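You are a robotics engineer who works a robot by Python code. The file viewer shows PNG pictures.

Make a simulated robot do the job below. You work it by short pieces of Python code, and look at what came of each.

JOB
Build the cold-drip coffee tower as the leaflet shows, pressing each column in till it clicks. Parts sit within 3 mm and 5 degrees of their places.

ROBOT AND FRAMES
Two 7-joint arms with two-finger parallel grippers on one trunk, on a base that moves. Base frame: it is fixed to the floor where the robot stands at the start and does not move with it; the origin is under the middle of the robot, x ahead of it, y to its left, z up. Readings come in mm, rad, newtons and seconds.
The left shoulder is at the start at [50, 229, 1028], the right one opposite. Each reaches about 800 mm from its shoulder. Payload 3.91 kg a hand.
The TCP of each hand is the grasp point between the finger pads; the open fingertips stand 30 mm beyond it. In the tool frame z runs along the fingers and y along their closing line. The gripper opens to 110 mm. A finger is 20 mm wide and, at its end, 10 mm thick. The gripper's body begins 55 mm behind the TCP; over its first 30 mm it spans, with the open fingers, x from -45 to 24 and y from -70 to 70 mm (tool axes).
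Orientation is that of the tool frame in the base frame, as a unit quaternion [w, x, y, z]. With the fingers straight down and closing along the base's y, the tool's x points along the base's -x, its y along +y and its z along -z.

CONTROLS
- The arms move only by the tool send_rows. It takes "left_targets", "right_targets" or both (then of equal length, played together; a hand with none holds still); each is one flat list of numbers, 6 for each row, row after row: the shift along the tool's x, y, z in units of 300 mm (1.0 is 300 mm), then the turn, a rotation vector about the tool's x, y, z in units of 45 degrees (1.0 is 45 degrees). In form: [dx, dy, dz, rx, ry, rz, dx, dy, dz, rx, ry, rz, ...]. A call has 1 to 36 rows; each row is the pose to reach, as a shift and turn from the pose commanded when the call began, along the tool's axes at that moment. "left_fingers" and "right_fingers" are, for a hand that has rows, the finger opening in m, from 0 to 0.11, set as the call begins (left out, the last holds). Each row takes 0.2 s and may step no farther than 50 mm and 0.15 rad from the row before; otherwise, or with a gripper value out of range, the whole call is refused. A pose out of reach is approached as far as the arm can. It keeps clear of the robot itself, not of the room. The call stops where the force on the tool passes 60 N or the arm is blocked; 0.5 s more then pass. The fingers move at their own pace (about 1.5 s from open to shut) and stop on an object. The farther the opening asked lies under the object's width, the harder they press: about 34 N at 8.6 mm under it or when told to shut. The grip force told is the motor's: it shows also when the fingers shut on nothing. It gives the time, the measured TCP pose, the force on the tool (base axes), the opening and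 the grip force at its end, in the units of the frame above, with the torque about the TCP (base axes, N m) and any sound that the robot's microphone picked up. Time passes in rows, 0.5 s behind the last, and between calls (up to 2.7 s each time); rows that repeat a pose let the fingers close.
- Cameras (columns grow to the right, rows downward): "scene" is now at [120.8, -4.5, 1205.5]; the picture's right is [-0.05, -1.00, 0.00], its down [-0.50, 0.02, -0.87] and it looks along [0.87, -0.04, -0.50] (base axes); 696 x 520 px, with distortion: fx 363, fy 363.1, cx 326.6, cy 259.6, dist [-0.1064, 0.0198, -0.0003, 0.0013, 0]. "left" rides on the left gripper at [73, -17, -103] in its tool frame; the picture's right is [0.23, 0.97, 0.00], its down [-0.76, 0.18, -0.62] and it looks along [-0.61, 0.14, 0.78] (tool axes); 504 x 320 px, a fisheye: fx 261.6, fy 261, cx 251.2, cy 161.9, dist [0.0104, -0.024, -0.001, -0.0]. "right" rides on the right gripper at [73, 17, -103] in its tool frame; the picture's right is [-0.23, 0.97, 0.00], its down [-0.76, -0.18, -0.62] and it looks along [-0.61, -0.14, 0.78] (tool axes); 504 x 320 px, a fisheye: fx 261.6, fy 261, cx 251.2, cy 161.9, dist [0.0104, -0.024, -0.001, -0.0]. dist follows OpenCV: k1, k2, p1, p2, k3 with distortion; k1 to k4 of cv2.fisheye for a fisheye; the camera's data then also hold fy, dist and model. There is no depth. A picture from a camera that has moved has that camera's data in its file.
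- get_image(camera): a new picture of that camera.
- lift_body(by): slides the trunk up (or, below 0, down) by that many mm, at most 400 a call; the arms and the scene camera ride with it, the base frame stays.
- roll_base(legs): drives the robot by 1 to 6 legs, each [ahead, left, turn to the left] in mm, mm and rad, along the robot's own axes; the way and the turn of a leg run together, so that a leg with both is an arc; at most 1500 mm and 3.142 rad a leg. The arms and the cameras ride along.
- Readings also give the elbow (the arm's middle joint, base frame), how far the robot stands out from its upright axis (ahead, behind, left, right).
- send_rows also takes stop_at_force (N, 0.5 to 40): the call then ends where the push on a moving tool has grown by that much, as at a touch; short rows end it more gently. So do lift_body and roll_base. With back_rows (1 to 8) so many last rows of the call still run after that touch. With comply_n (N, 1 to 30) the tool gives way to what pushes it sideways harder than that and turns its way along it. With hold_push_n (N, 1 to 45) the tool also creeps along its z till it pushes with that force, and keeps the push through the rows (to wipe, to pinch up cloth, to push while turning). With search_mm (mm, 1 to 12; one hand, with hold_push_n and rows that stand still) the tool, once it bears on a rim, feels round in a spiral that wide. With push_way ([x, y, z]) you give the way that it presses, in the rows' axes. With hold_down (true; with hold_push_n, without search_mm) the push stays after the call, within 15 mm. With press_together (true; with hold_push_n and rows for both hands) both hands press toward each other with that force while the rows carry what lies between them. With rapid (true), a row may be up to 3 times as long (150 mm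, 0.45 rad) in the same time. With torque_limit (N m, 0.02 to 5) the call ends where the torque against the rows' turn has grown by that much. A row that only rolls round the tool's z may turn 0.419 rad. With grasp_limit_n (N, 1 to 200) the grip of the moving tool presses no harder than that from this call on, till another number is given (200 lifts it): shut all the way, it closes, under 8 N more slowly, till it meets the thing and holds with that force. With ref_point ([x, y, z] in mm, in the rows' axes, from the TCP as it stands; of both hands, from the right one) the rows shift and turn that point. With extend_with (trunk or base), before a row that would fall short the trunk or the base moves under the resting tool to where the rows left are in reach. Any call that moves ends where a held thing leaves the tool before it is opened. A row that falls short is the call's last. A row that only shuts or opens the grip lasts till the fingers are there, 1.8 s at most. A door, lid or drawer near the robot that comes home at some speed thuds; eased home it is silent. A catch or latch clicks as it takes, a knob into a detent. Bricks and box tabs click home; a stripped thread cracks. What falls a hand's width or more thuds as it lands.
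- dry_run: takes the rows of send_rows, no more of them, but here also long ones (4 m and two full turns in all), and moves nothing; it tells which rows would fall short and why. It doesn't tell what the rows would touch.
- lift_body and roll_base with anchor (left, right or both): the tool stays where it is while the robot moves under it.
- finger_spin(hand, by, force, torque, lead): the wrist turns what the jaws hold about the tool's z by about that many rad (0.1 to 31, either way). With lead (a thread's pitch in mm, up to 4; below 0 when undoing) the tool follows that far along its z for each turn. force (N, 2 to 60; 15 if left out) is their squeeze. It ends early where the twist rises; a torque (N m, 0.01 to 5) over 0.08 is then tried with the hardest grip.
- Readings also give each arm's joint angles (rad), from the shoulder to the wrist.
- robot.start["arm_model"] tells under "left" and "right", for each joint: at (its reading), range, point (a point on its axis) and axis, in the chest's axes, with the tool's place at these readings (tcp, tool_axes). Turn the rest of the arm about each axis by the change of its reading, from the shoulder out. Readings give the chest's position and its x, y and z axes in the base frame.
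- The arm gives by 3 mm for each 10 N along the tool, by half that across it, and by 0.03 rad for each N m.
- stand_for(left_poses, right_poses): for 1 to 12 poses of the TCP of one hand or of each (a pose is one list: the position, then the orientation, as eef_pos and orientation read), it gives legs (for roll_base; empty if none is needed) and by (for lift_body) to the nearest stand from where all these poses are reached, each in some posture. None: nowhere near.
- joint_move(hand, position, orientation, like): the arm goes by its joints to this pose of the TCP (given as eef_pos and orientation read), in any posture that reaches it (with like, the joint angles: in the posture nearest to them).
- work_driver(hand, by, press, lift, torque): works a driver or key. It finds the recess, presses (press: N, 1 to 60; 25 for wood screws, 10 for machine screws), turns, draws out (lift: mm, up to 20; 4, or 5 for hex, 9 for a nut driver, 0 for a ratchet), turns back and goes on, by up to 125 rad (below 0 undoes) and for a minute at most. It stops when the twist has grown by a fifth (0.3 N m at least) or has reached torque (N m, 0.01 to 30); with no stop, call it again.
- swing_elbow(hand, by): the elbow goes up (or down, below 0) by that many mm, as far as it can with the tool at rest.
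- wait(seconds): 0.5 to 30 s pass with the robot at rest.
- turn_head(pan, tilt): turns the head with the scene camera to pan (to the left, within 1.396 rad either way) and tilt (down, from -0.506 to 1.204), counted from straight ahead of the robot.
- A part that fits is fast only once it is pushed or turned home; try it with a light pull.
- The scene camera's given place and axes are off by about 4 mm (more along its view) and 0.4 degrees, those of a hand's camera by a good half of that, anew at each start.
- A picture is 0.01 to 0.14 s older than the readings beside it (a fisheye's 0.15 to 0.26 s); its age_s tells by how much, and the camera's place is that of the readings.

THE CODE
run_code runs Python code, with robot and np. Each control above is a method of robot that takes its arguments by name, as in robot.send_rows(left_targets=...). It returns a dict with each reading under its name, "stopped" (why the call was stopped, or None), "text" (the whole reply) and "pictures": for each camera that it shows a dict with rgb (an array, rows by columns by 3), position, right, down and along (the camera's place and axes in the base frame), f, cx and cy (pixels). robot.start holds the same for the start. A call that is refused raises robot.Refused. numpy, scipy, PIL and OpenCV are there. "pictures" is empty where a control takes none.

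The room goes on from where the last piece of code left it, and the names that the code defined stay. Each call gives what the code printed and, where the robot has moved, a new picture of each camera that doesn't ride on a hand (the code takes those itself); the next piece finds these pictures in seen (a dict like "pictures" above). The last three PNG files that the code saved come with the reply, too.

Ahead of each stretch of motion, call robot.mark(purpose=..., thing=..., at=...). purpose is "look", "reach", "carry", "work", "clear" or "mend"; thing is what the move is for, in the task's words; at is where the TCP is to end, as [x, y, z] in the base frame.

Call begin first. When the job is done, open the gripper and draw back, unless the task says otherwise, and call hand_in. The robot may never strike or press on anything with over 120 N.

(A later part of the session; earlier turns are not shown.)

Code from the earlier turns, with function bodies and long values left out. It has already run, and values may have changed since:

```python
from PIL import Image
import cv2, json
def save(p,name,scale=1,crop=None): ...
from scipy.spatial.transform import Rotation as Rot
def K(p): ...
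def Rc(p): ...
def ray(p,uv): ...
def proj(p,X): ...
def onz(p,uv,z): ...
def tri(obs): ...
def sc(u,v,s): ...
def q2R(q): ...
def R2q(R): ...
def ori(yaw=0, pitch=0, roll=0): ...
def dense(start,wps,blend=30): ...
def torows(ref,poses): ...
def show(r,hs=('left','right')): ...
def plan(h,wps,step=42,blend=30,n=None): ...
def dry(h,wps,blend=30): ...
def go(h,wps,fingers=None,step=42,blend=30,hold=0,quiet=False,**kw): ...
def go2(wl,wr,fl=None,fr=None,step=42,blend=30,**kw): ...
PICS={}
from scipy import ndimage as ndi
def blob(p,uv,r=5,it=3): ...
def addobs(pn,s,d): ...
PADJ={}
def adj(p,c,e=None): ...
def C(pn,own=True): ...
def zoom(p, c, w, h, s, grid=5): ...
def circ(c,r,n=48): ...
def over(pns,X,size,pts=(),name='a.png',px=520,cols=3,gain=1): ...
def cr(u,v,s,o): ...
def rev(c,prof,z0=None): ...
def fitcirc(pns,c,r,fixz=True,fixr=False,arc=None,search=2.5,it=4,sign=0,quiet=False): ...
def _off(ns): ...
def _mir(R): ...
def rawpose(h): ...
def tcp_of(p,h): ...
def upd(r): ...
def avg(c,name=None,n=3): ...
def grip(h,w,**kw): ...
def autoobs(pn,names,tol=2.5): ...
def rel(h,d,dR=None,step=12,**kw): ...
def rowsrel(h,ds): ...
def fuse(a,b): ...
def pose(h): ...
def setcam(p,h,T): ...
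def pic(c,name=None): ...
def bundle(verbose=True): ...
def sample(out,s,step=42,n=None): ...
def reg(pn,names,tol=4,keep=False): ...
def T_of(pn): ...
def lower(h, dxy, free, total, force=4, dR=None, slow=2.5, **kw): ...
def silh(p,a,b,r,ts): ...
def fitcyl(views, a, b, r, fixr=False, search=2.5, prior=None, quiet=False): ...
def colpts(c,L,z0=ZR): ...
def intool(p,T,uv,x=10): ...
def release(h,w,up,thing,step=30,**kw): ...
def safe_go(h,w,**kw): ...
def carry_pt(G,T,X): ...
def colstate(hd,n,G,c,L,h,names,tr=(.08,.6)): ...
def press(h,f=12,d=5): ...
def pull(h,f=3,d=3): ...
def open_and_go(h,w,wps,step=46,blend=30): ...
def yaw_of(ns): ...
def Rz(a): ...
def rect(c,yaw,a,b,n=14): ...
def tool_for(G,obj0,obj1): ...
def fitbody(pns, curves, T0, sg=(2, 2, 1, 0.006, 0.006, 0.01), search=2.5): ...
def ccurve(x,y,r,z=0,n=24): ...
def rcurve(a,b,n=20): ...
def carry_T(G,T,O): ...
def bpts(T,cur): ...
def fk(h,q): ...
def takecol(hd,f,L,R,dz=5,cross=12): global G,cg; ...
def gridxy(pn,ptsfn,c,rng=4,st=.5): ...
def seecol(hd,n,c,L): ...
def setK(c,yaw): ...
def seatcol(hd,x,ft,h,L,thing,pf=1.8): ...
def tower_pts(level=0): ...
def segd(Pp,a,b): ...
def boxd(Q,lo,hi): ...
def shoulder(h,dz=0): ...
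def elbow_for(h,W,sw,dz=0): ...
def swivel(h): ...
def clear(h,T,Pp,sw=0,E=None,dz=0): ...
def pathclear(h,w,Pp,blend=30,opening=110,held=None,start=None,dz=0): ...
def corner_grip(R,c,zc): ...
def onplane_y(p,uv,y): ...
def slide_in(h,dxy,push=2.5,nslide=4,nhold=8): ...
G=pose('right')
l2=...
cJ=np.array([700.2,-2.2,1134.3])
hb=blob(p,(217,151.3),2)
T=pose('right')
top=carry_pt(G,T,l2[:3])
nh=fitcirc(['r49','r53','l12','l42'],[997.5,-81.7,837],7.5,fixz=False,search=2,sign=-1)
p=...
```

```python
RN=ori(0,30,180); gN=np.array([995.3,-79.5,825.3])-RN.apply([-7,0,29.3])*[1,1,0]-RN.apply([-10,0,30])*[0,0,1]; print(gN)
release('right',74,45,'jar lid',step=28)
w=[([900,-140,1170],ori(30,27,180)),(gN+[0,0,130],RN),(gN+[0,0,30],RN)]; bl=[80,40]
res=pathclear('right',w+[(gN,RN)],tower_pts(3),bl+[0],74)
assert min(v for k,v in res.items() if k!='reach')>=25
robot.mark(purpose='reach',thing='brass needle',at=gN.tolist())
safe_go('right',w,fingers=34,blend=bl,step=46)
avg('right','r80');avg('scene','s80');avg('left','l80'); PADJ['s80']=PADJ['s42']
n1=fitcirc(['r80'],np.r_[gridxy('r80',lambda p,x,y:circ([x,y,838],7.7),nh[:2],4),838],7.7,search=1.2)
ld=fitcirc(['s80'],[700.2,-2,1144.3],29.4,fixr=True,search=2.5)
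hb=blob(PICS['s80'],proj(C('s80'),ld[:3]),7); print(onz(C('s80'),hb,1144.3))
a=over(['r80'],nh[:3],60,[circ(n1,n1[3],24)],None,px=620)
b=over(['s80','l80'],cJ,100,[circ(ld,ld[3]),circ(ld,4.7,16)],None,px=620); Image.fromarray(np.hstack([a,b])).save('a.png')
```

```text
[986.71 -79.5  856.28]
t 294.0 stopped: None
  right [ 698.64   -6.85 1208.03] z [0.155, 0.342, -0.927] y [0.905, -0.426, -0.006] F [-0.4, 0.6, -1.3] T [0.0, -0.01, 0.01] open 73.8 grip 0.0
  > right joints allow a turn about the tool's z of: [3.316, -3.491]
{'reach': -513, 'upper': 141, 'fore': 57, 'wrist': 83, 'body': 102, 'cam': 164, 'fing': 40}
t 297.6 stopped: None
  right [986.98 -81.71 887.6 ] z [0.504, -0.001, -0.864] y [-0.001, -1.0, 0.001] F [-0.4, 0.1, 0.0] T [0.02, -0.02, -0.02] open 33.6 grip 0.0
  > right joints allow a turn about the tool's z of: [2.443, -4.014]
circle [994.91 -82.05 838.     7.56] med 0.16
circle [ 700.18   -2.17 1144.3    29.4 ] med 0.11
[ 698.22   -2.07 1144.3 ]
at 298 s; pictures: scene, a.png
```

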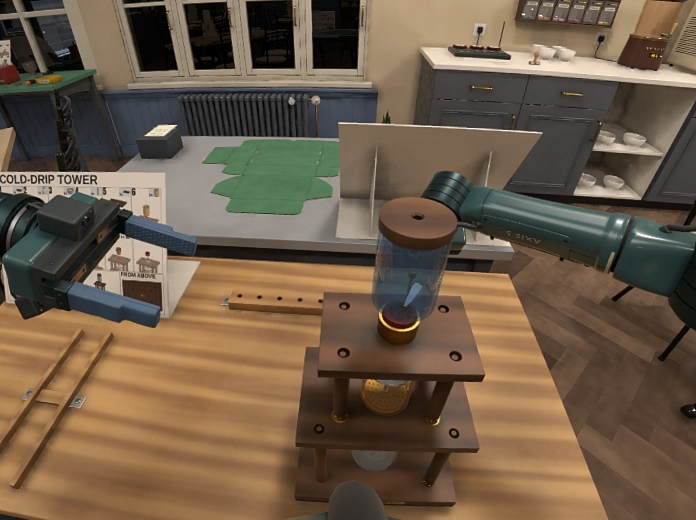

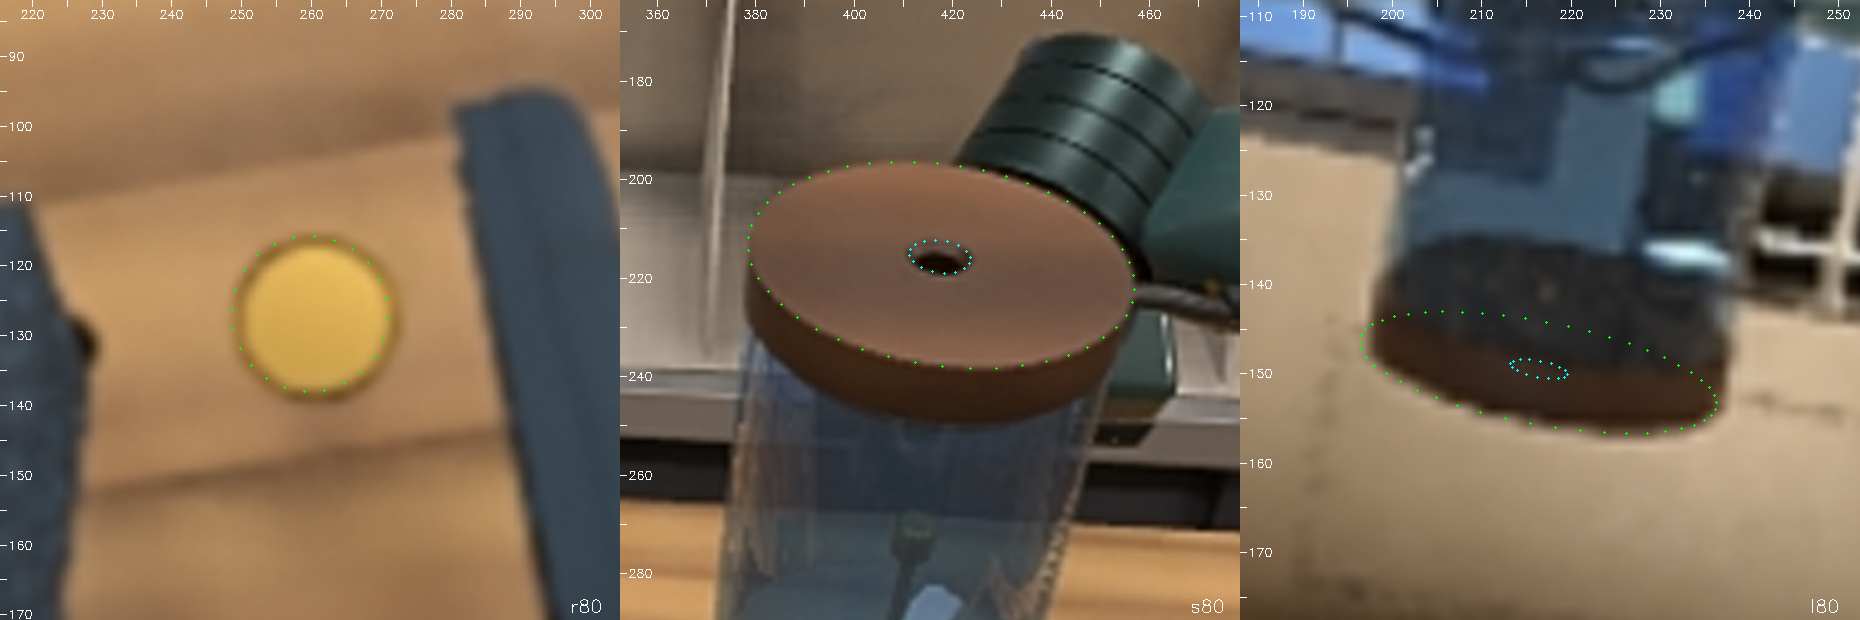

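```python
import inspect
print(pose('right'), gN, ld, nh, n1)
```

```text
(array([986.98, -81.71, 887.6 ]), Rotation.from_matrix(array([[ 0.86, -0.  ,  0.5 ],
                            [-0.  , -1.  , -0.  ],
                            [ 0.5 ,  0.  , -0.86]]))) [986.71 -79.5  856.28] [ 700.18   -2.17 1144.3    29.4 ] [995.22 -82.24 838.42   6.95] [994.91 -82.05 838.     7.56]
at 298 s; pictures: none, as the robot has not moved
```

```python
avg('right','r81'); avg('scene','s81'); PADJ['s81']=PADJ['s42']
Image.fromarray(cv2.resize(PICS['r81']['rgb'],None,fx=2,fy=2,interpolation=cv2.INTER_CUBIC)).save('a.png')
Image.fromarray(cv2.resize(PICS['s81']['rgb'],None,fx=1.6,fy=1.6,interpolation=cv2.INTER_CUBIC)).save('b.png')
over(['r81','s81'],[995,-81,800],160,[[gN],[[994.9,-82.1,838.4],[995.5,-79.2,741]]],'c.png');
```

```text
at 298 s; pictures: a.png, b.png, c.png
```

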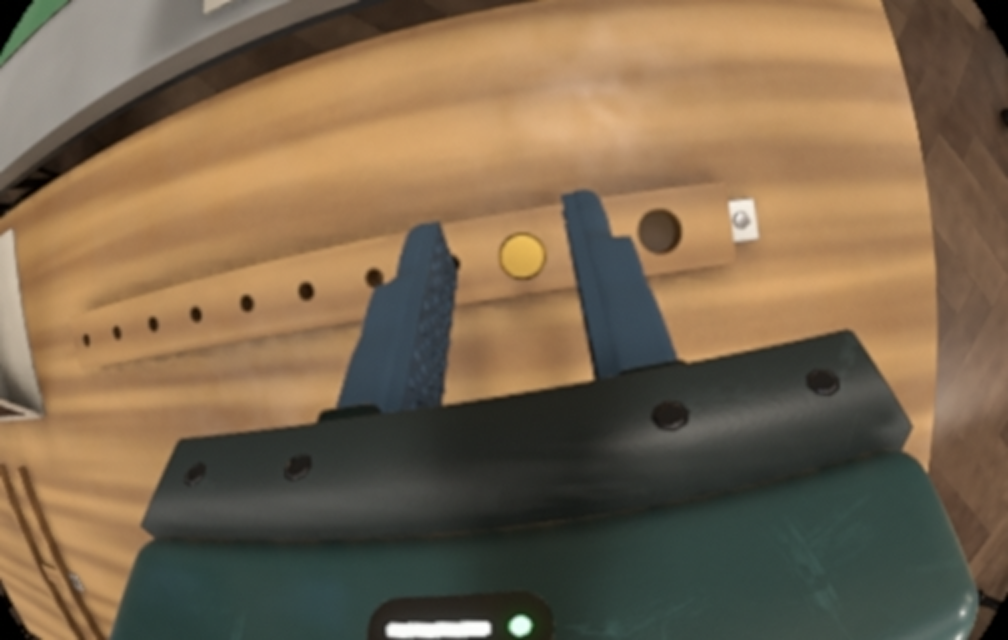

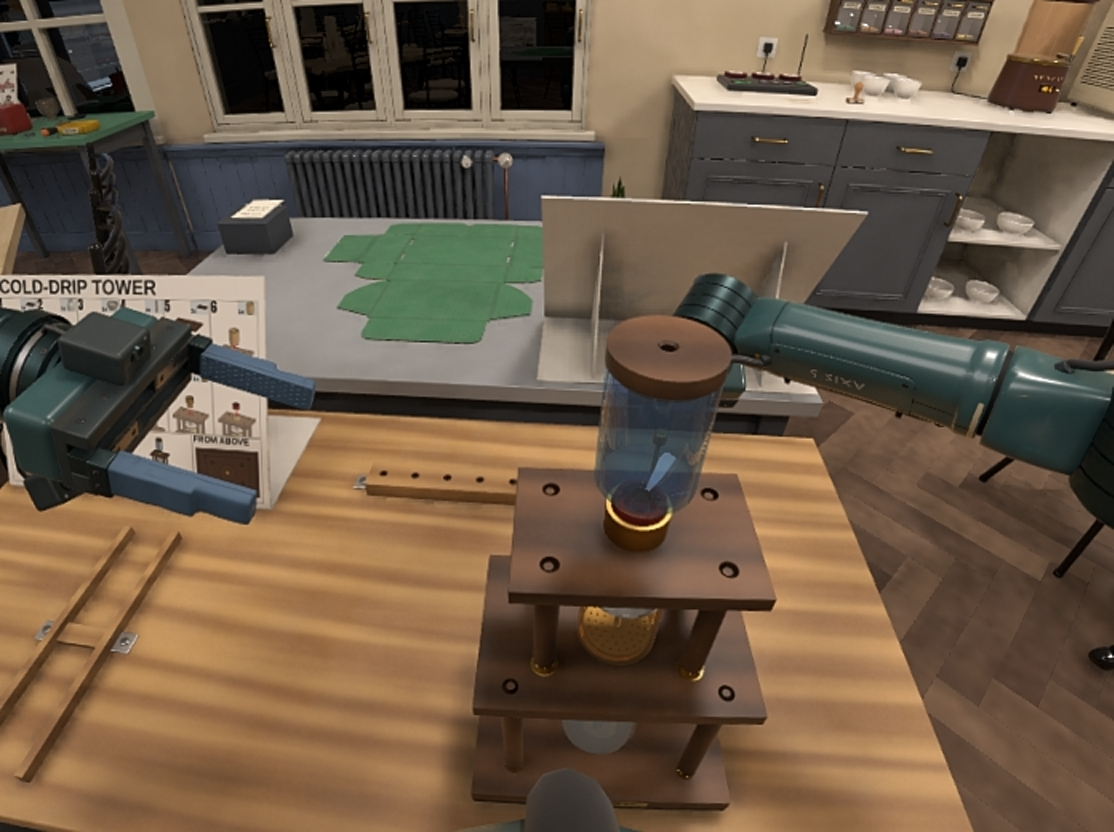

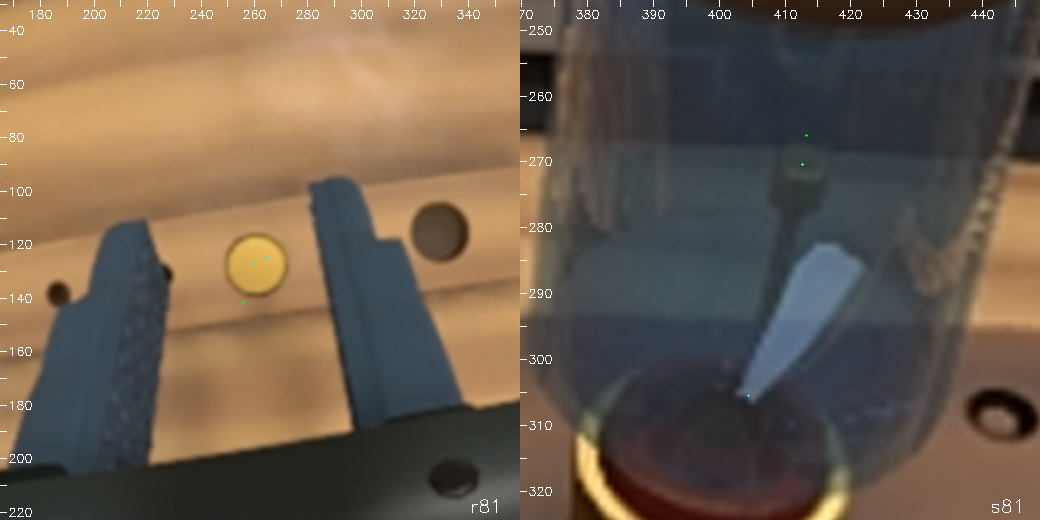

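```python
print(proj(C('r81'),[994.9,-82.1,838.4]), proj(C('r81'),[995.5,-79.2,741]))
print(onz(C('r81'),[261,127.7],838.4))
```

```text
[259.75 126.9 ] [264.56 124.57]
[994.2  -82.82 838.4 ]
at 298 s; pictures: none, as the robot has not moved
```

```python
robot.mark(purpose='reach',thing='brass needle',at=[float(v) for v in gN])
r=go('right',[(np.array(gN),RN)],step=14)
if not r['stopped']:
    grip('right',0,grasp_limit_n=20)
G=pose('right')
avg('right','r82'); avg('scene','s82'); PADJ['s82']=PADJ['s42']; avg('left','l82')
over(['r82','s82','l82'],[995,-80,800],180,[[[995,-79.5,838.4],[995.5,-79.2,741]]],'c.png',gain=1.3);
```

```text
t 299.0 stopped: None
  right [986.15 -79.01 856.62] z [0.493, -0.0, -0.87] y [-0.001, -1.0, -0.0] F [-0.4, 0.7, 0.6] T [0.04, 0.0, 0.02] open 33.6 grip 0.0
  > right joints allow a turn about the tool's z of: [2.443, -4.189]
t 300.4 stopped: None
  right [985.96 -79.27 856.51] z [0.494, -0.001, -0.87] y [-0.001, -1.0, 0.001] F [0.6, -0.7, -0.3] T [-0.03, -0.01, -0.01] open 14.8 grip 20.3
  > right joints allow a turn about the tool's z of: [2.443, -4.189]
at 300 s; pictures: scene, c.png
```

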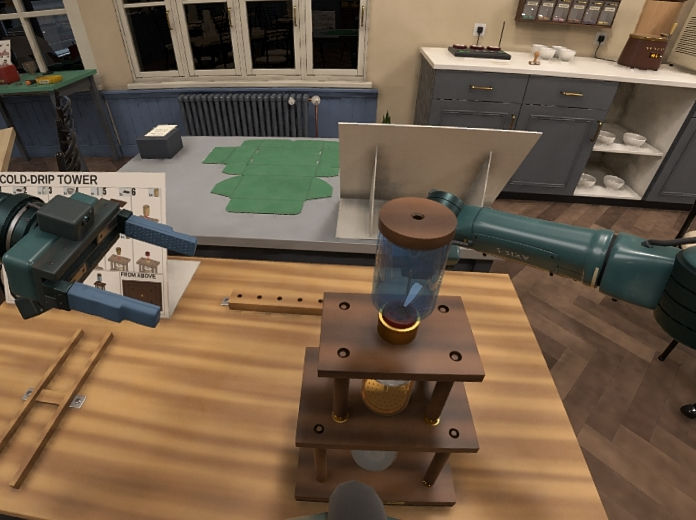

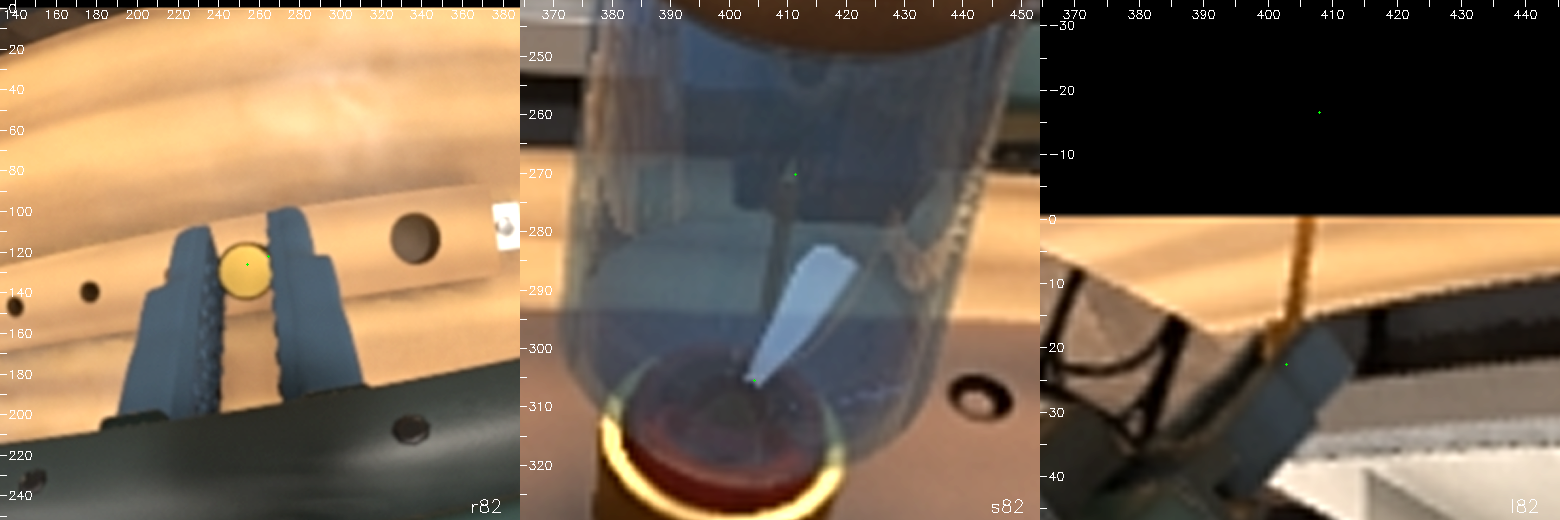

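```python
hd=fitcirc(['r82'],[993.3,-79.3,838.4],7.3)
tip0=np.array([995.5,-79.2,721.])
Tn=tool_for(G,(tip0,Rz(0)),(np.array([ld[0],ld[1],ld[2]+10]),Rz(65)))
print(Tn[0])
p0,R0=pose('right')
wN=[(p0+[0,0,70],R0),(np.array([900,-110,1150.]),Rz(25)*R0),(np.array([790,-60,Tn[0][2]+15]),Rz(52)*R0),(Tn[0]+[0,0,12],Tn[1]),Tn]
held=G[1].inv().apply(np.array([tip0+[0,0,k] for k in range(0,105,5)])-G[0])
pathclear('right',wN,tower_pts(3),blend=45,opening=16,held=held)
o,s=dense(pose('right'),wN,45); ps=sample(o,s,36); print(len(ps))
print(robot.dry_run(right_targets=torows(pose('right'),ps))['text'])
for T in ps: print(T[0].round(0), carry_pt(G,T,tip0).round(0))
```

```text
circle [993.2  -78.48 838.4    7.02] med 0.25
[ 696.22  -10.85 1289.81]
{'reach': -512, 'upper': 141, 'fore': 58, 'wrist': 83, 'body': 104, 'cam': 196, 'fing': 135, 'held': 42}
21
every row is in reach
[986. -79. 865.] [996. -79. 730.]
[986. -79. 887.] [996. -79. 752.]
[984. -80. 919.] [993. -80. 784.]
[975. -83. 954.] [985. -82. 818.]
[963. -87. 986.] [972. -86. 851.]
[ 950.  -92. 1019.] [960. -90. 883.]
[ 938.  -96. 1051.] [947. -94. 916.]
[ 925. -101. 1084.] [934. -98. 949.]
[ 913. -105. 1117.] [ 922. -102.  981.]
[ 898. -106. 1148.] [ 906. -102. 1013.]
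[ 880. -101. 1178.] [ 888.  -96. 1043.]
[ 860.  -92. 1206.] [ 868.  -86. 1071.]
[ 840.  -83. 1234.] [ 848.  -77. 1098.]
[ 821.  -74. 1262.] [ 827.  -67. 1126.]
[ 799.  -64. 1287.] [ 805.  -56. 1152.]
[ 770.  -49. 1302.] [ 776.  -42. 1166.]
[ 739.  -33. 1303.] [ 744.  -25. 1168.]
[ 713.  -19. 1302.] [ 717.  -11. 1167.]
[ 697.  -11. 1299.] [ 701.   -2. 1163.]
[ 696.  -11. 1291.] [ 700.   -2. 1155.]
[ 696.  -11. 1290.] [ 700.   -2. 1154.]
at 300 s; pictures: scene
```

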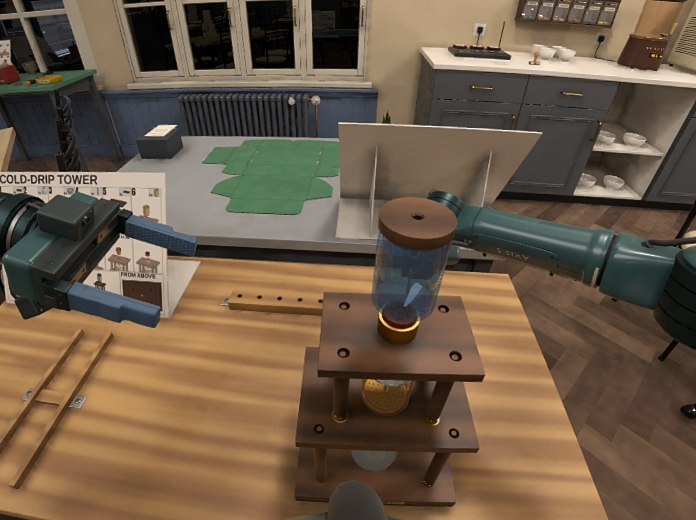

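```python
Pp=np.vstack([tower_pts(3),circ([ld[0],ld[1],1144.3],33)])
tip0=np.array([995.8,-79.2,721.])
Rl=Rot.from_rotvec([0,-np.radians(1.0),0])   # present lean: top toward -x
Tn=tool_for(G,(tip0,Rl),(np.array([ld[0],ld[1],ld[2]+11]),Rz(65)))
for via,a in [((900,-110,1150.),25),((910,-140,1150.),25),((930,-130,1150.),20)]:
    w=[(p0+[0,0,70],R0),(np.array(via),Rz(a)*R0),(np.array([800,-70,Tn[0][2]+18]),Rz(52)*R0),(Tn[0]+[0,0,14],Tn[1]),Tn]
    o,s=dense(pose('right'),w,45); ps=sample(o,s,36)
    print([clear('right',T,Pp,0)['fore'] for T in ps])
```

```text
[60, 67, 82, 102, 108, 111, 121, 137, 157, 178, 198, 216, 235, 253, 266, 269, 264, 260, 255, 250, 250]
[59, 67, 82, 102, 115, 120, 132, 149, 170, 191, 207, 220, 233, 247, 260, 268, 268, 264, 260, 255, 250, 250]
[60, 67, 82, 102, 115, 121, 133, 150, 171, 190, 204, 217, 230, 245, 259, 268, 268, 264, 260, 255, 250, 250]
at 300 s; pictures: none, as the robot has not moved
```

```python
wN=[(p0+[0,0,75],R0),(np.array([900,-110,1160.]),Rz(25)*R0),(np.array([795,-62,Tn[0][2]+18]),Rz(52)*R0),(Tn[0]+[0,0,14],Tn[1]),Tn]
robot.mark(purpose='carry',thing='brass needle',at=(Tn[0]-[0,0,114]).tolist())
r=safe_go('right',wN,blend=45,step=34)
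print(Tn[0], carry_pt(G,pose('right'),tip0))
avg('right','r83'); avg('scene','s83'); PADJ['s83']=PADJ['s42']; avg('left','l83')
T=pose('right'); tp=carry_pt(G,T,tip0); hh=carry_pt(G,T,[993.5,-79.2,824])
over(['s83','l83'],[700,-2,1190],200,[[tp,hh],circ(ld[:3],4.7)],'c.png',px=700)
Image.fromarray(cv2.resize(PICS['r83']['rgb'],None,fx=2,fy=2,interpolation=cv2.INTER_CUBIC)).save('a.png')
print(r['text'])
```

```text
t 305.2 stopped: None
  right [ 693.76   -8.74 1288.48] z [0.205, 0.434, -0.877] y [0.907, -0.421, 0.004] F [0.2, 0.4, -0.7] T [0.01, -0.02, 0.0] open 14.8 grip 20.3
  > right joints allow a turn about the tool's z of: [3.142, -3.316]
[ 697.09   -8.98 1290.96] [ 697.36   -1.81 1152.84]
clock: 305.2
left_eef_pos: [711.6, 240.2, 1071.8]
left_orientation: [0.404, 0.578, 0.581, -0.406]
left_force: [0.7, 0.5, -0.4]
left_torque: [0.0, 0.0, 0.0]
left_opening: 90.0
left_finger_force: 0.1
left_joint angles: [1.417, 1.435, -1.37, 2.084, 2.686, -0.995, -1.255]
left_elbow: [458.1, 582.5, 1119.9]
right_eef_pos: [693.9, -8.1, 1288.9]
right_orientation: [-0.132, 0.816, 0.522, 0.21]
right_force: [0.2, 0.4, -0.7]
right_torque: [0.01, -0.02, 0.0]
right_opening: 14.8
right_finger_force: 20.3
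right_joint angles: [2.096, 0.55, -1.056, 1.726, -1.065, 1.721, 0.323]
right_elbow: [631.4, -328.6, 1271.1]
right joints allow a turn about the tool's z of: [3.142, -3.316]
trunk travel left (down, up): [-345.0, 158.0]
robot x, y, heading: [351.1, 48.7, 0.002]
stands out: [422.0, 295.0, 596.0, 447.0]
chest position: [349.6, 49.3, 1126.3]
chest axes: [[1.0, 0.0016, 0.0], [-0.0016, 1.0, 0.0], [0.0, 0.0, 1.0]]
head pan, tilt: [0.051, 0.682]
at 305 s; pictures: scene, c.png, a.png
```

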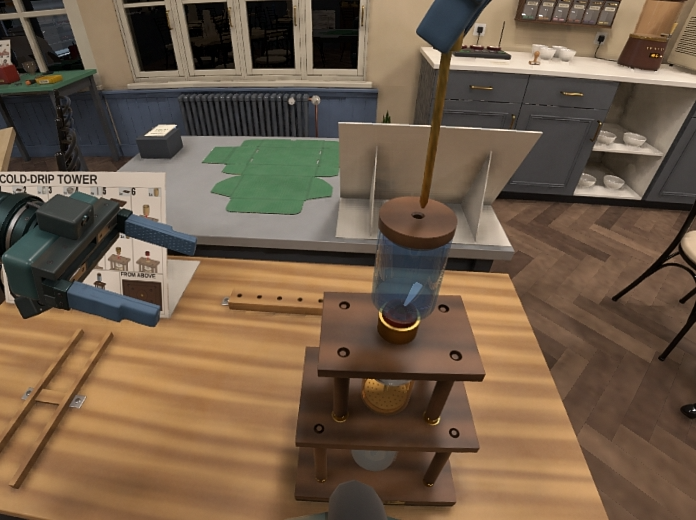

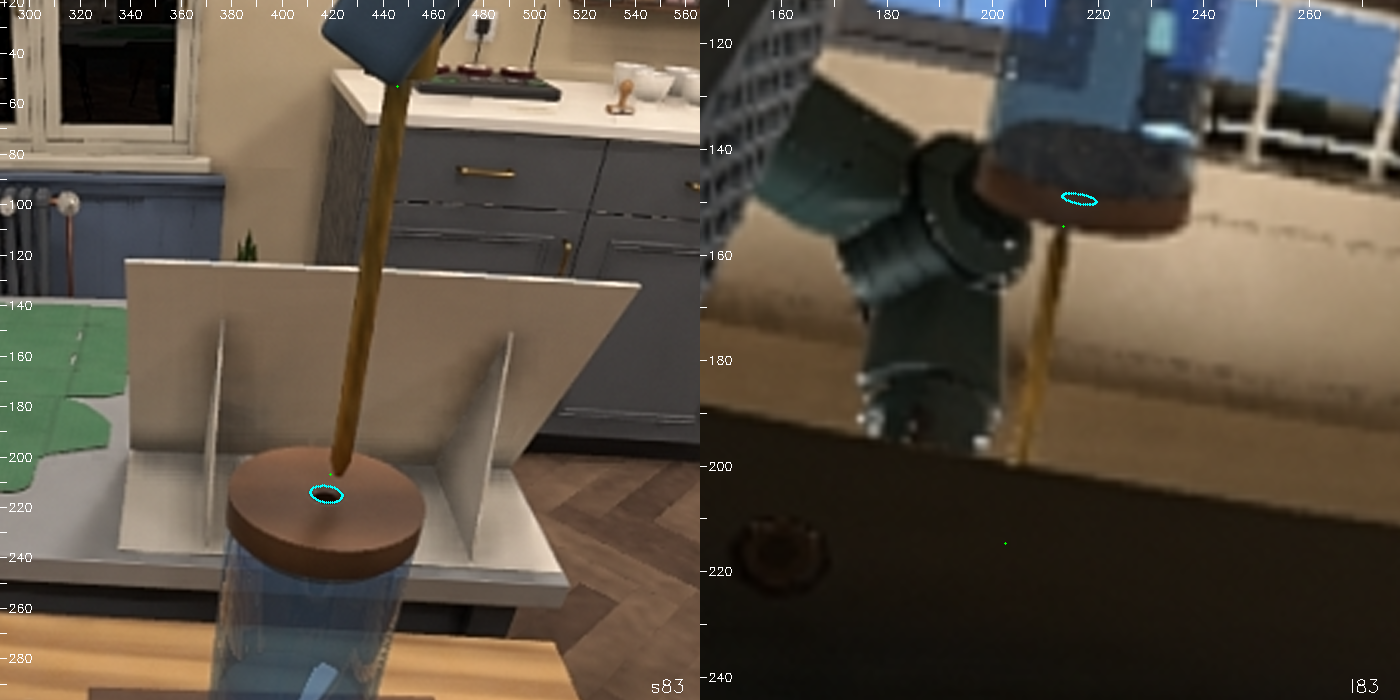

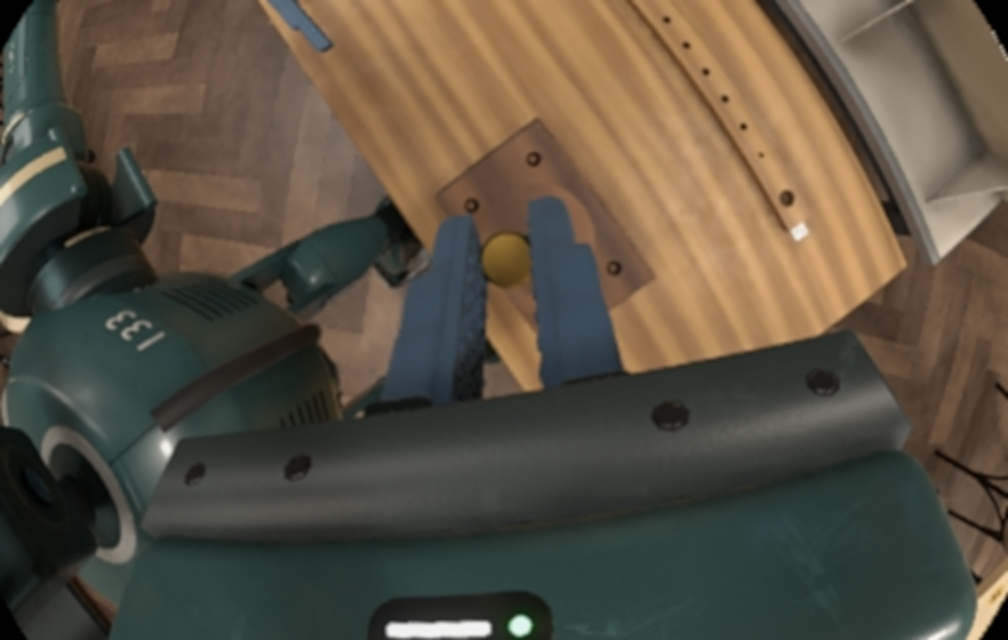

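```python
a=tp+[0,-2.5,0]; b=hh.copy()
x=fitcyl({'s83':(0.08,0.95),'l83':(0.1,0.68)},a,b,2.8,search=3.5)
A=np.array([x[0],x[1],a[2]]); B=np.array([x[2],x[3],b[2]]); print(A,B,np.degrees((B-A)[:2]/(B-A)[2]))
l1=fitcirc(['s83'],ld[:3],29.4); l2=fitcirc(['s83'],ld[:3],4.7)
# jar and lid by the same two cameras
xj=fitcyl({'s83':(0.1,0.9),'l83':(0.1,0.9)},[700.2,-2.2,1135],[700.2,-2.2,1144],29.5,prior=0.05)
over(['s83','l83'],[700,-2,1155],80,[silh(C('s83'),A,B,x[4],np.linspace(0,1,30))[0],silh(C('l83'),A,B,x[4],np.linspace(0,1,30))[0],circ(ld[:3],29.5),circ([ld[0],ld[1],1134.3],29.5)],'c.png',px=700);
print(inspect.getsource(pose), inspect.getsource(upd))
```

```text
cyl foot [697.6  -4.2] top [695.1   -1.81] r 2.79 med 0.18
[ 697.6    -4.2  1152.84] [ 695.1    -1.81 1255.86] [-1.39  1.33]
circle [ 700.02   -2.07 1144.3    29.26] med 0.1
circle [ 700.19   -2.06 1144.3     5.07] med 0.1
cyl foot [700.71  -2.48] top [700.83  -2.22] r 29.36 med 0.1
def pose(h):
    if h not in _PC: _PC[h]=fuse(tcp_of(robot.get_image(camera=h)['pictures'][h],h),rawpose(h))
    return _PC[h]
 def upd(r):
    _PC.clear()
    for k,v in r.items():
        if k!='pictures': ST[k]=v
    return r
at 305 s; pictures: c.png
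```

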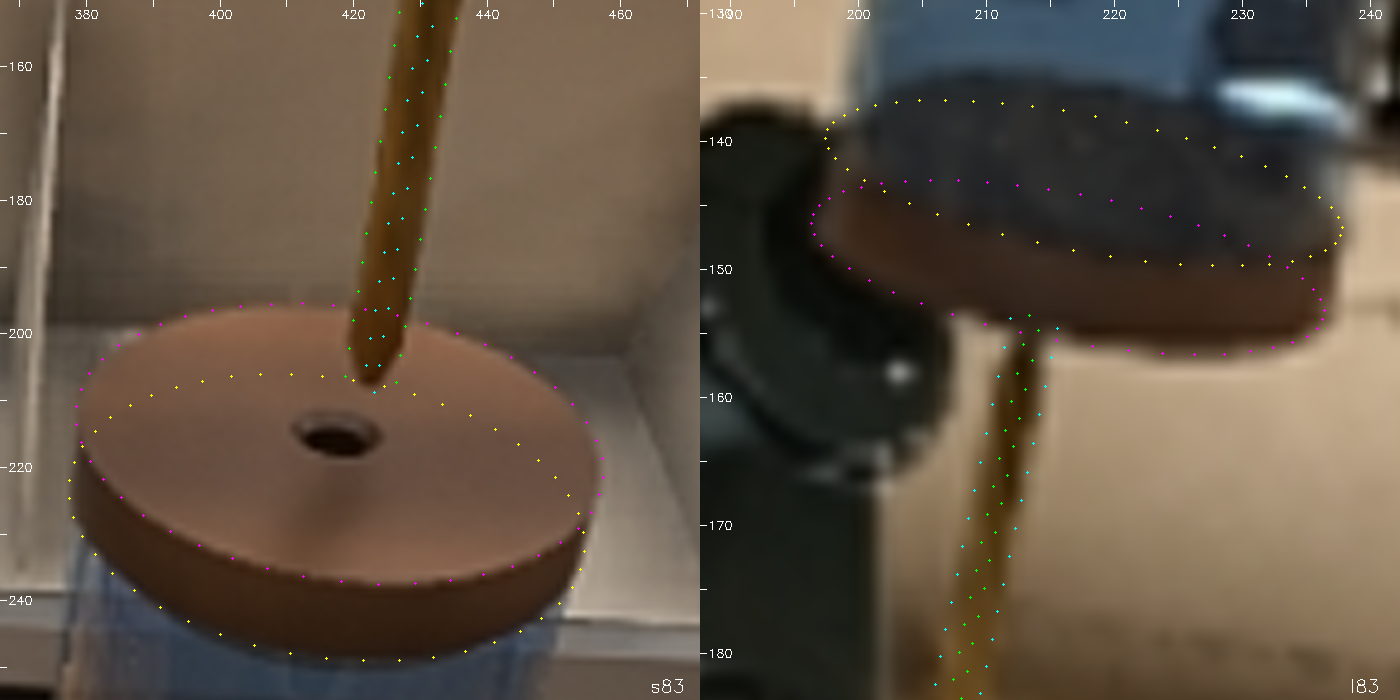

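```python
T=pose('right')
print('meas vs target', (T[1]*Tn[1].inv()).as_rotvec())
ax=(B-A)/np.linalg.norm(B-A); dR=Rot.from_rotvec(np.cross(ax,[0,0,1]))
G2=T; tipA=A.copy(); headB=B.copy()
tgt=np.array([700.6,-2.3,1145.0])
T1=(tgt+dR.apply(T[0]-A),dR*T[1]); print(T1[0]-T[0])
ps=[]
for t,tz in [(0.4,0.2),(0.8,0.45),(1,0.75),(1,1)]:
    d=Rot.from_rotvec(dR.as_rotvec()*t); tp_=A+(tgt-A)*[t,t,tz]
    ps.append((tp_+d.apply(T[0]-A),d*T[1]))
r=upd(robot.send_rows(right_targets=torows(T,ps),stop_at_force=2.5)); show(r,'right')
T=pose('right'); a=carry_pt(G2,T,tipA); b=carry_pt(G2,T,headB); print(a,b)
avg('scene','s84'); PADJ['s84']=PADJ['s42']; avg('left','l84')
x=fitcyl({'s84':(0.08,0.95),'l84':(0.17,0.74)},a,b,2.8)
A=np.array([x[0],x[1],a[2]]); B=np.array([x[2],x[3],b[2]]); print(A,B,np.degrees((B-A)[:2]/(B-A)[2]))
over(['s84','l84'],[700,-2,1155],80,[[A]],'c.png',px=700);
```

```text
meas vs target [ 0. -0.  0.]
[ 6.29 -1.25 -7.93]
t 306.4 stopped: None
  right [ 701.42   -8.69 1281.9 ] z [0.184, 0.451, -0.873] y [0.907, -0.421, -0.026] F [0.1, -0.5, -1.1] T [0.0, -0.01, 0.01] open 14.8 grip 20.0
  > right joints allow a turn about the tool's z of: [3.316, -3.316]
[ 702.01   -1.51 1146.32] [ 701.98   -1.13 1249.4 ]
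cyl foot [702.39  -2.61] top [700.54  -1.83] r 2.84 med 0.23
[ 702.39   -2.61 1146.32] [ 700.54   -1.83 1249.4 ] [-1.03  0.44]
at 306 s; pictures: scene, c.png
```

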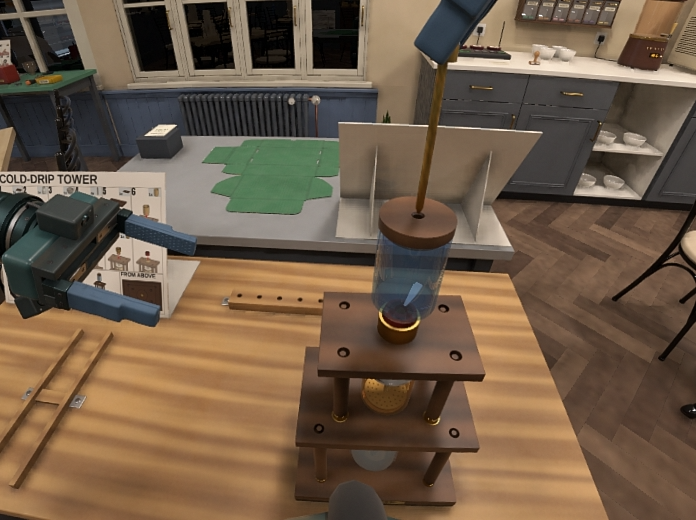

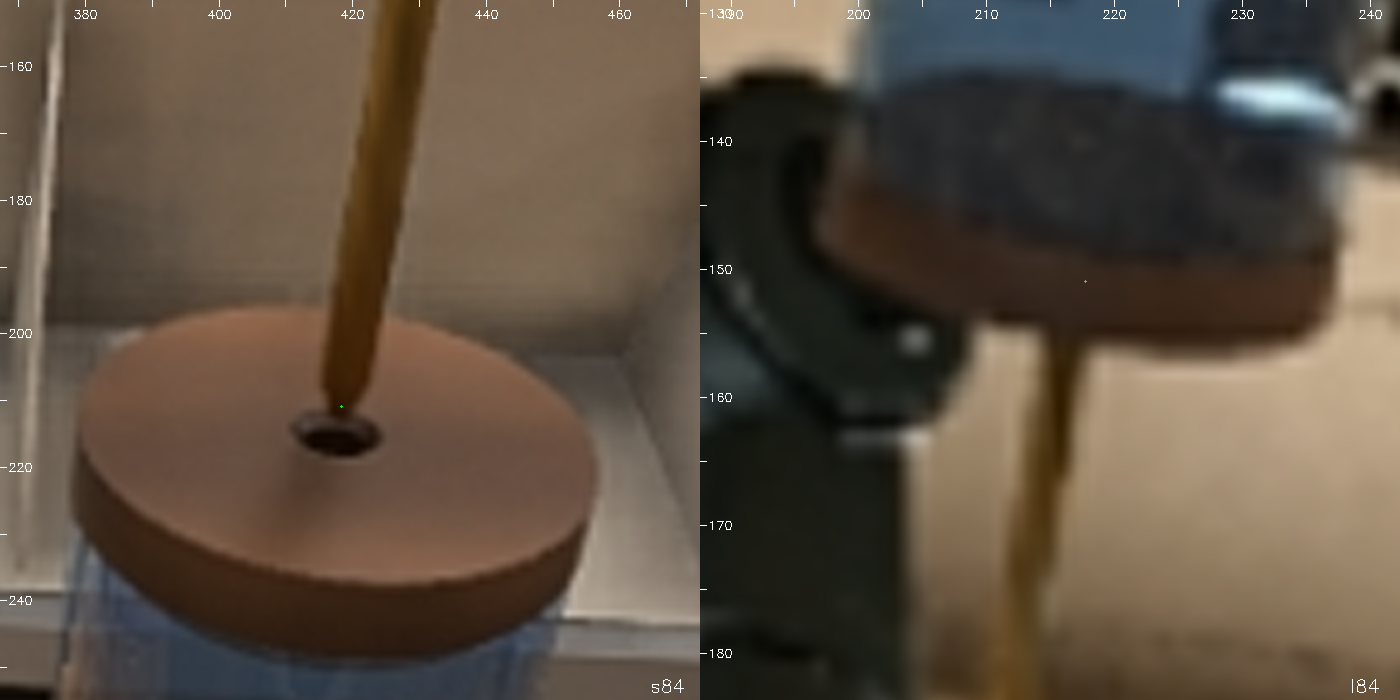

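```python
def needle_rows(name,a,b,zs,hw=7):
    p=C(name); im=p['rgb'].astype(float); out=[]
    for z in zs:
        X=a+(b-a)*(z-a[2])/(b[2]-a[2])
        v=X-p['position']; s=np.cross(v,[0,0,1.]); s/=np.linalg.norm(s)
        o=np.arange(-hw,hw+.01,.1); prof=0
        for dz in (-2,-1,0,1,2):
            q=proj(p,X+[0,0,dz]+o[:,None]*s); prof=prof+ndi.map_coordinates(im[...,2],[q[:,1],q[:,0]],order=3,mode='nearest')/5
        bg=np.interp(o,[o[4],o[-5]],[prof[:9].mean(),prof[-9:].mean()]); w=np.clip(bg-prof,0,None); w2=np.clip(w-.3*w.max(),0,.4*w.max())
        c=(w2*o).sum()/w2.sum(); out.append([*(X+c*s),c,w.max()])
    return np.array(out)
print(needle_rows('l83',tipA,headB,np.arange(1163,1226,6)))
print(needle_rows('l84',A,B,np.arange(1163,1226,6)))
print(needle_rows('s84',A,B,np.arange(1153,1246,10)))
over(['l83','l84'],[700,-2,1190],130,[],'c.png',px=700,gain=1.3);
```

```text
[[ 697.24   -3.97 1163.      0.11  105.7 ]
 [ 697.08   -3.83 1169.      0.12  106.3 ]
 [ 697.22   -3.69 1175.     -0.16   84.74]
 [ 697.18   -3.55 1181.     -0.27   63.95]
 [ 697.24   -3.41 1187.     -0.47   37.51]
 [ 697.93   -3.27 1193.     -1.31   13.69]
 [ 694.88   -3.13 1199.      1.59    7.56]
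 [ 696.41   -2.99 1205.     -0.07   21.83]
 [ 696.37   -2.85 1211.     -0.18   19.27]
 [ 696.79   -2.72 1217.     -0.75   24.75]
 [ 697.41   -2.58 1223.     -1.52   29.42]]
[[ 701.79   -2.49 1163.      0.31  115.25]
 [ 702.11   -2.44 1169.     -0.12   94.37]
 [ 702.1    -2.39 1175.     -0.22   78.7 ]
 [ 702.14   -2.34 1181.     -0.37   57.88]
 [ 702.17   -2.3  1187.     -0.51   35.36]
 [ 703.82   -2.23 1193.     -2.27    8.17]
 [ 703.6    -2.19 1199.     -2.16   14.5 ]
 [ 703.73   -2.14 1205.     -2.4    29.32]
 [ 703.61   -2.09 1211.     -2.38   31.97]
 [ 704.6    -2.04 1217.     -3.48   35.14]
 [ 704.58   -1.99 1223.     -3.56   19.79]]
[[ 702.28   -2.52 1153.     -0.04   64.09]
 [ 702.11   -2.41 1163.     -0.08   66.49]
 [ 701.91   -2.44 1173.      0.03   67.97]
 [ 701.72   -2.4  1183.      0.07   68.85]
 [ 701.53   -2.35 1193.      0.09   70.38]
 [ 701.35   -2.27 1203.      0.1    66.21]
 [ 701.19   -2.11 1213.      0.01   70.84]
 [ 701.     -2.07 1223.      0.04   36.92]
 [ 700.81   -2.04 1233.      0.09   40.49]
 [ 700.61   -2.07 1243.      0.2    40.52]]
at 306 s; pictures: c.png
```

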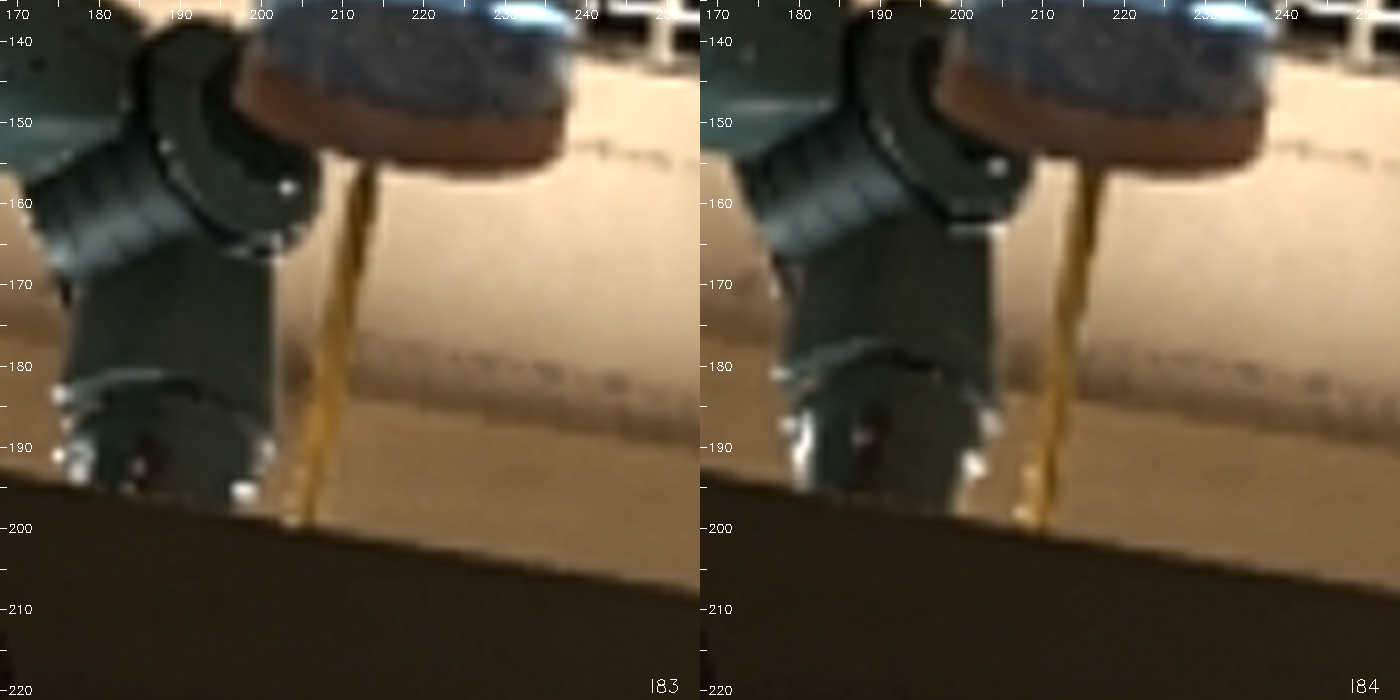

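```python
avg('right','r84'); h0=carry_pt(G,T,[993.2,-79.0,838.4]); print(h0, carry_pt(G,T,[995.8,-79.2,721]))
fitcirc(['r84'],h0,7.0)
# tip apex in the scene picture
print(onplane_y(C('l84'),[216,156],-2.5), onplane_y(C('l84'),[209.3,198],-2.0))
print(rawpose('right')[0],T[0])
```

```text
[ 703.71   -1.93 1263.75] [ 701.77    0.88 1146.37]
circle [ 703.17   -1.73 1263.75    7.06] med 0.11
[ 701.38   -2.5  1154.39] [ 702.89   -2.   1223.63]
[ 701.6   -8.6 1283. ] [ 701.42   -8.69 1281.9 ]
at 306 s; pictures: none, as the robot has not moved
```

```python
G3=T; tipA=np.array([701.8,-2.5,1146.0]); headB=np.array([702.8,-2.2,1249.2])
r=lower('right',(-1.3,0.25),3,60,force=2.5,slow=4.5)
T=pose('right'); a=carry_pt(G3,T,tipA); b=carry_pt(G3,T,headB); print(a,b)
avg('scene','s85'); PADJ['s85']=PADJ['s42']; avg('left','l85'); avg('right','r85')
fitcirc(['s85'],ld[:3],29.4)
over(['s85','l85'],[700,-2,1120],220,[[a,b],[[700.2,-2.2,z] for z in (1035,1045,1060)]],'c.png',px=760,gain=1.3);
```

```text
t 309.8 stopped: None
  right [ 701.07   -9.37 1221.76] z [0.184, 0.451, -0.873] y [0.907, -0.421, -0.026] F [-0.9, -0.2, -0.7] T [0.0, -0.02, 0.0] open 14.8 grip 20.0
  > right joints allow a turn about the tool's z of: [3.316, -3.491]
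  moved [ -0.35  -0.68 -60.14]
[ 701.39   -3.28 1085.86] [ 702.44   -2.9  1189.06]
circle [ 700.33   -2.54 1144.3    29.24] med 0.1
at 310 s; pictures: scene, c.png
```

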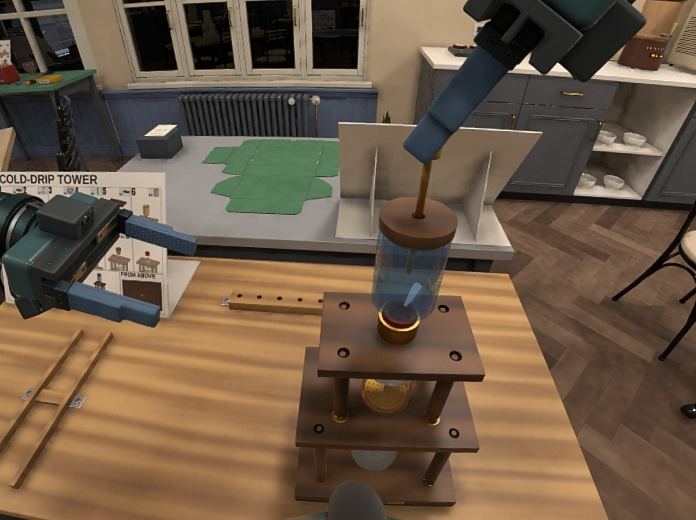

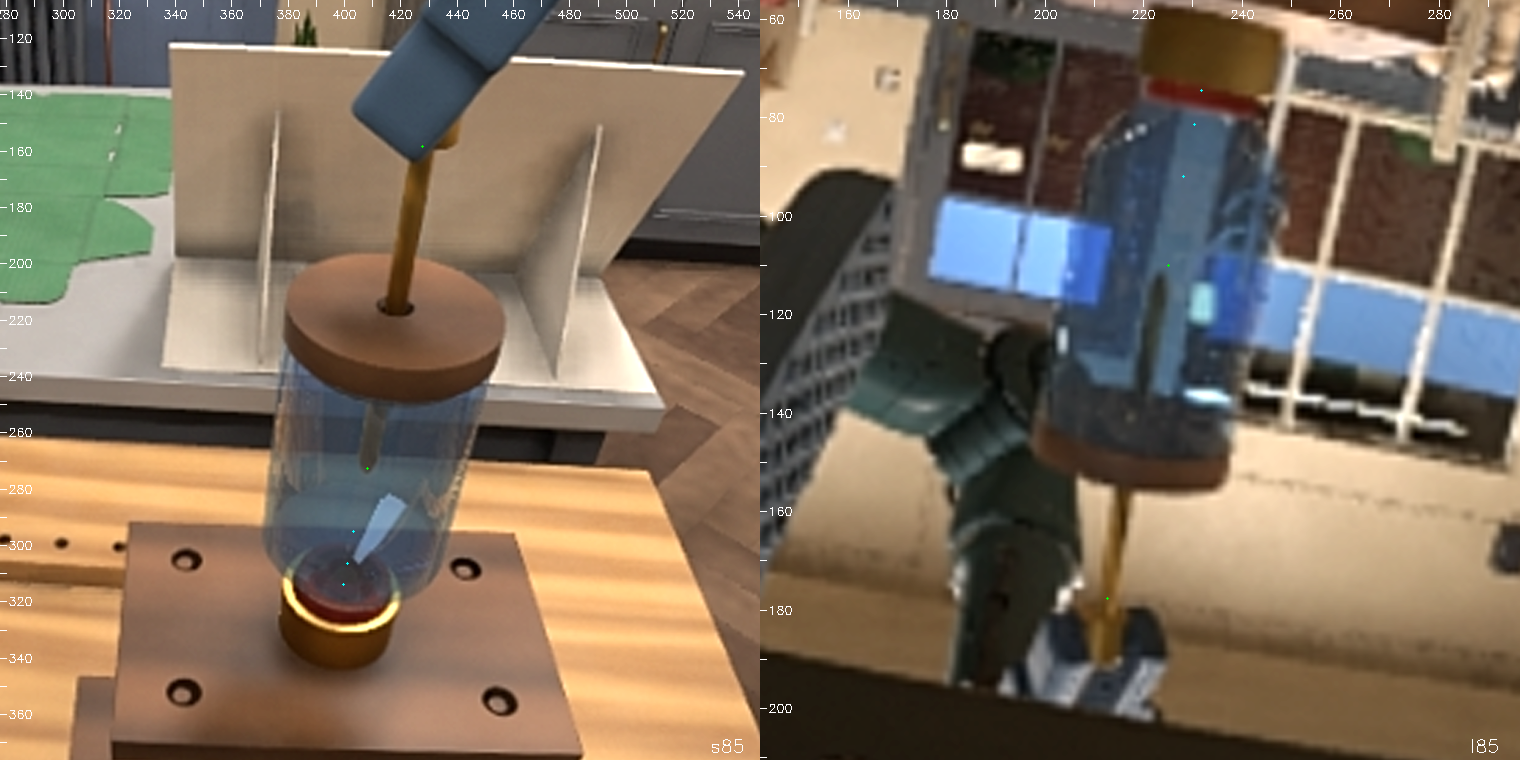

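```python
PICS['s85b']=PICS['s85']; PADJ['s85b']=PADJ['s42']; PICS['l85b']=PICS['l85']
x=fitcyl({'s85':(0.62,0.92),'s85b':(0.06,0.22),'l85':(0.72,0.95),'l85b':(0.07,0.33)},a+[-1.5,-.5,0],b,2.8)
A=np.array([x[0],x[1],a[2]]); B=np.array([x[2],x[3],b[2]]); print(A,B,np.degrees((B-A)[:2]/(B-A)[2]))
print(needle_rows('l85',A,B,[1095,1101,1107,1113,1119,1162,1168,1174,1180],hw=6))
print(needle_rows('s85',A,B,[1094,1100,1106,1150,1162,1168,1174,1180],hw=6))
over(['s85','l85'],[700,-2,1190],60,[[B],circ(B,7.5)],'c.png',px=600,gain=1.3);
```

```text
cyl foot [699.95  -2.23] top [702.21  -3.3 ] r 2.79 med 0.2
[ 699.95   -2.23 1085.86] [ 702.21   -3.3  1189.06] [ 1.25 -0.59]
[[ 700.37   -2.32 1095.     -0.22   51.75]
 [ 700.46   -2.38 1101.     -0.17   43.51]
 [ 700.44   -2.44 1107.     -0.02   47.31]
 [ 700.57   -2.51 1113.     -0.03   57.75]
 [ 700.67   -2.57 1119.      0.01   71.94]
 [ 701.72   -3.01 1162.     -0.1   114.66]
 [ 702.1    -3.07 1168.     -0.35   94.91]
 [ 702.04   -3.14 1174.     -0.16   75.68]
 [ 702.1    -3.2  1180.     -0.09   54.26]]
[[ 700.06   -2.62 1094.      0.32   19.27]
 [ 700.18   -2.72 1100.      0.36   15.51]
 [ 700.31   -2.77 1106.      0.34   18.18]
 [ 701.35   -2.91 1150.      0.02   59.98]
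 [ 701.6    -3.08 1162.      0.07   66.07]
 [ 701.74   -3.12 1168.      0.04   68.47]
 [ 701.89   -3.11 1174.     -0.03   66.94]
 [ 702.03   -3.12 1180.     -0.08   71.02]]
at 310 s; pictures: c.png
```

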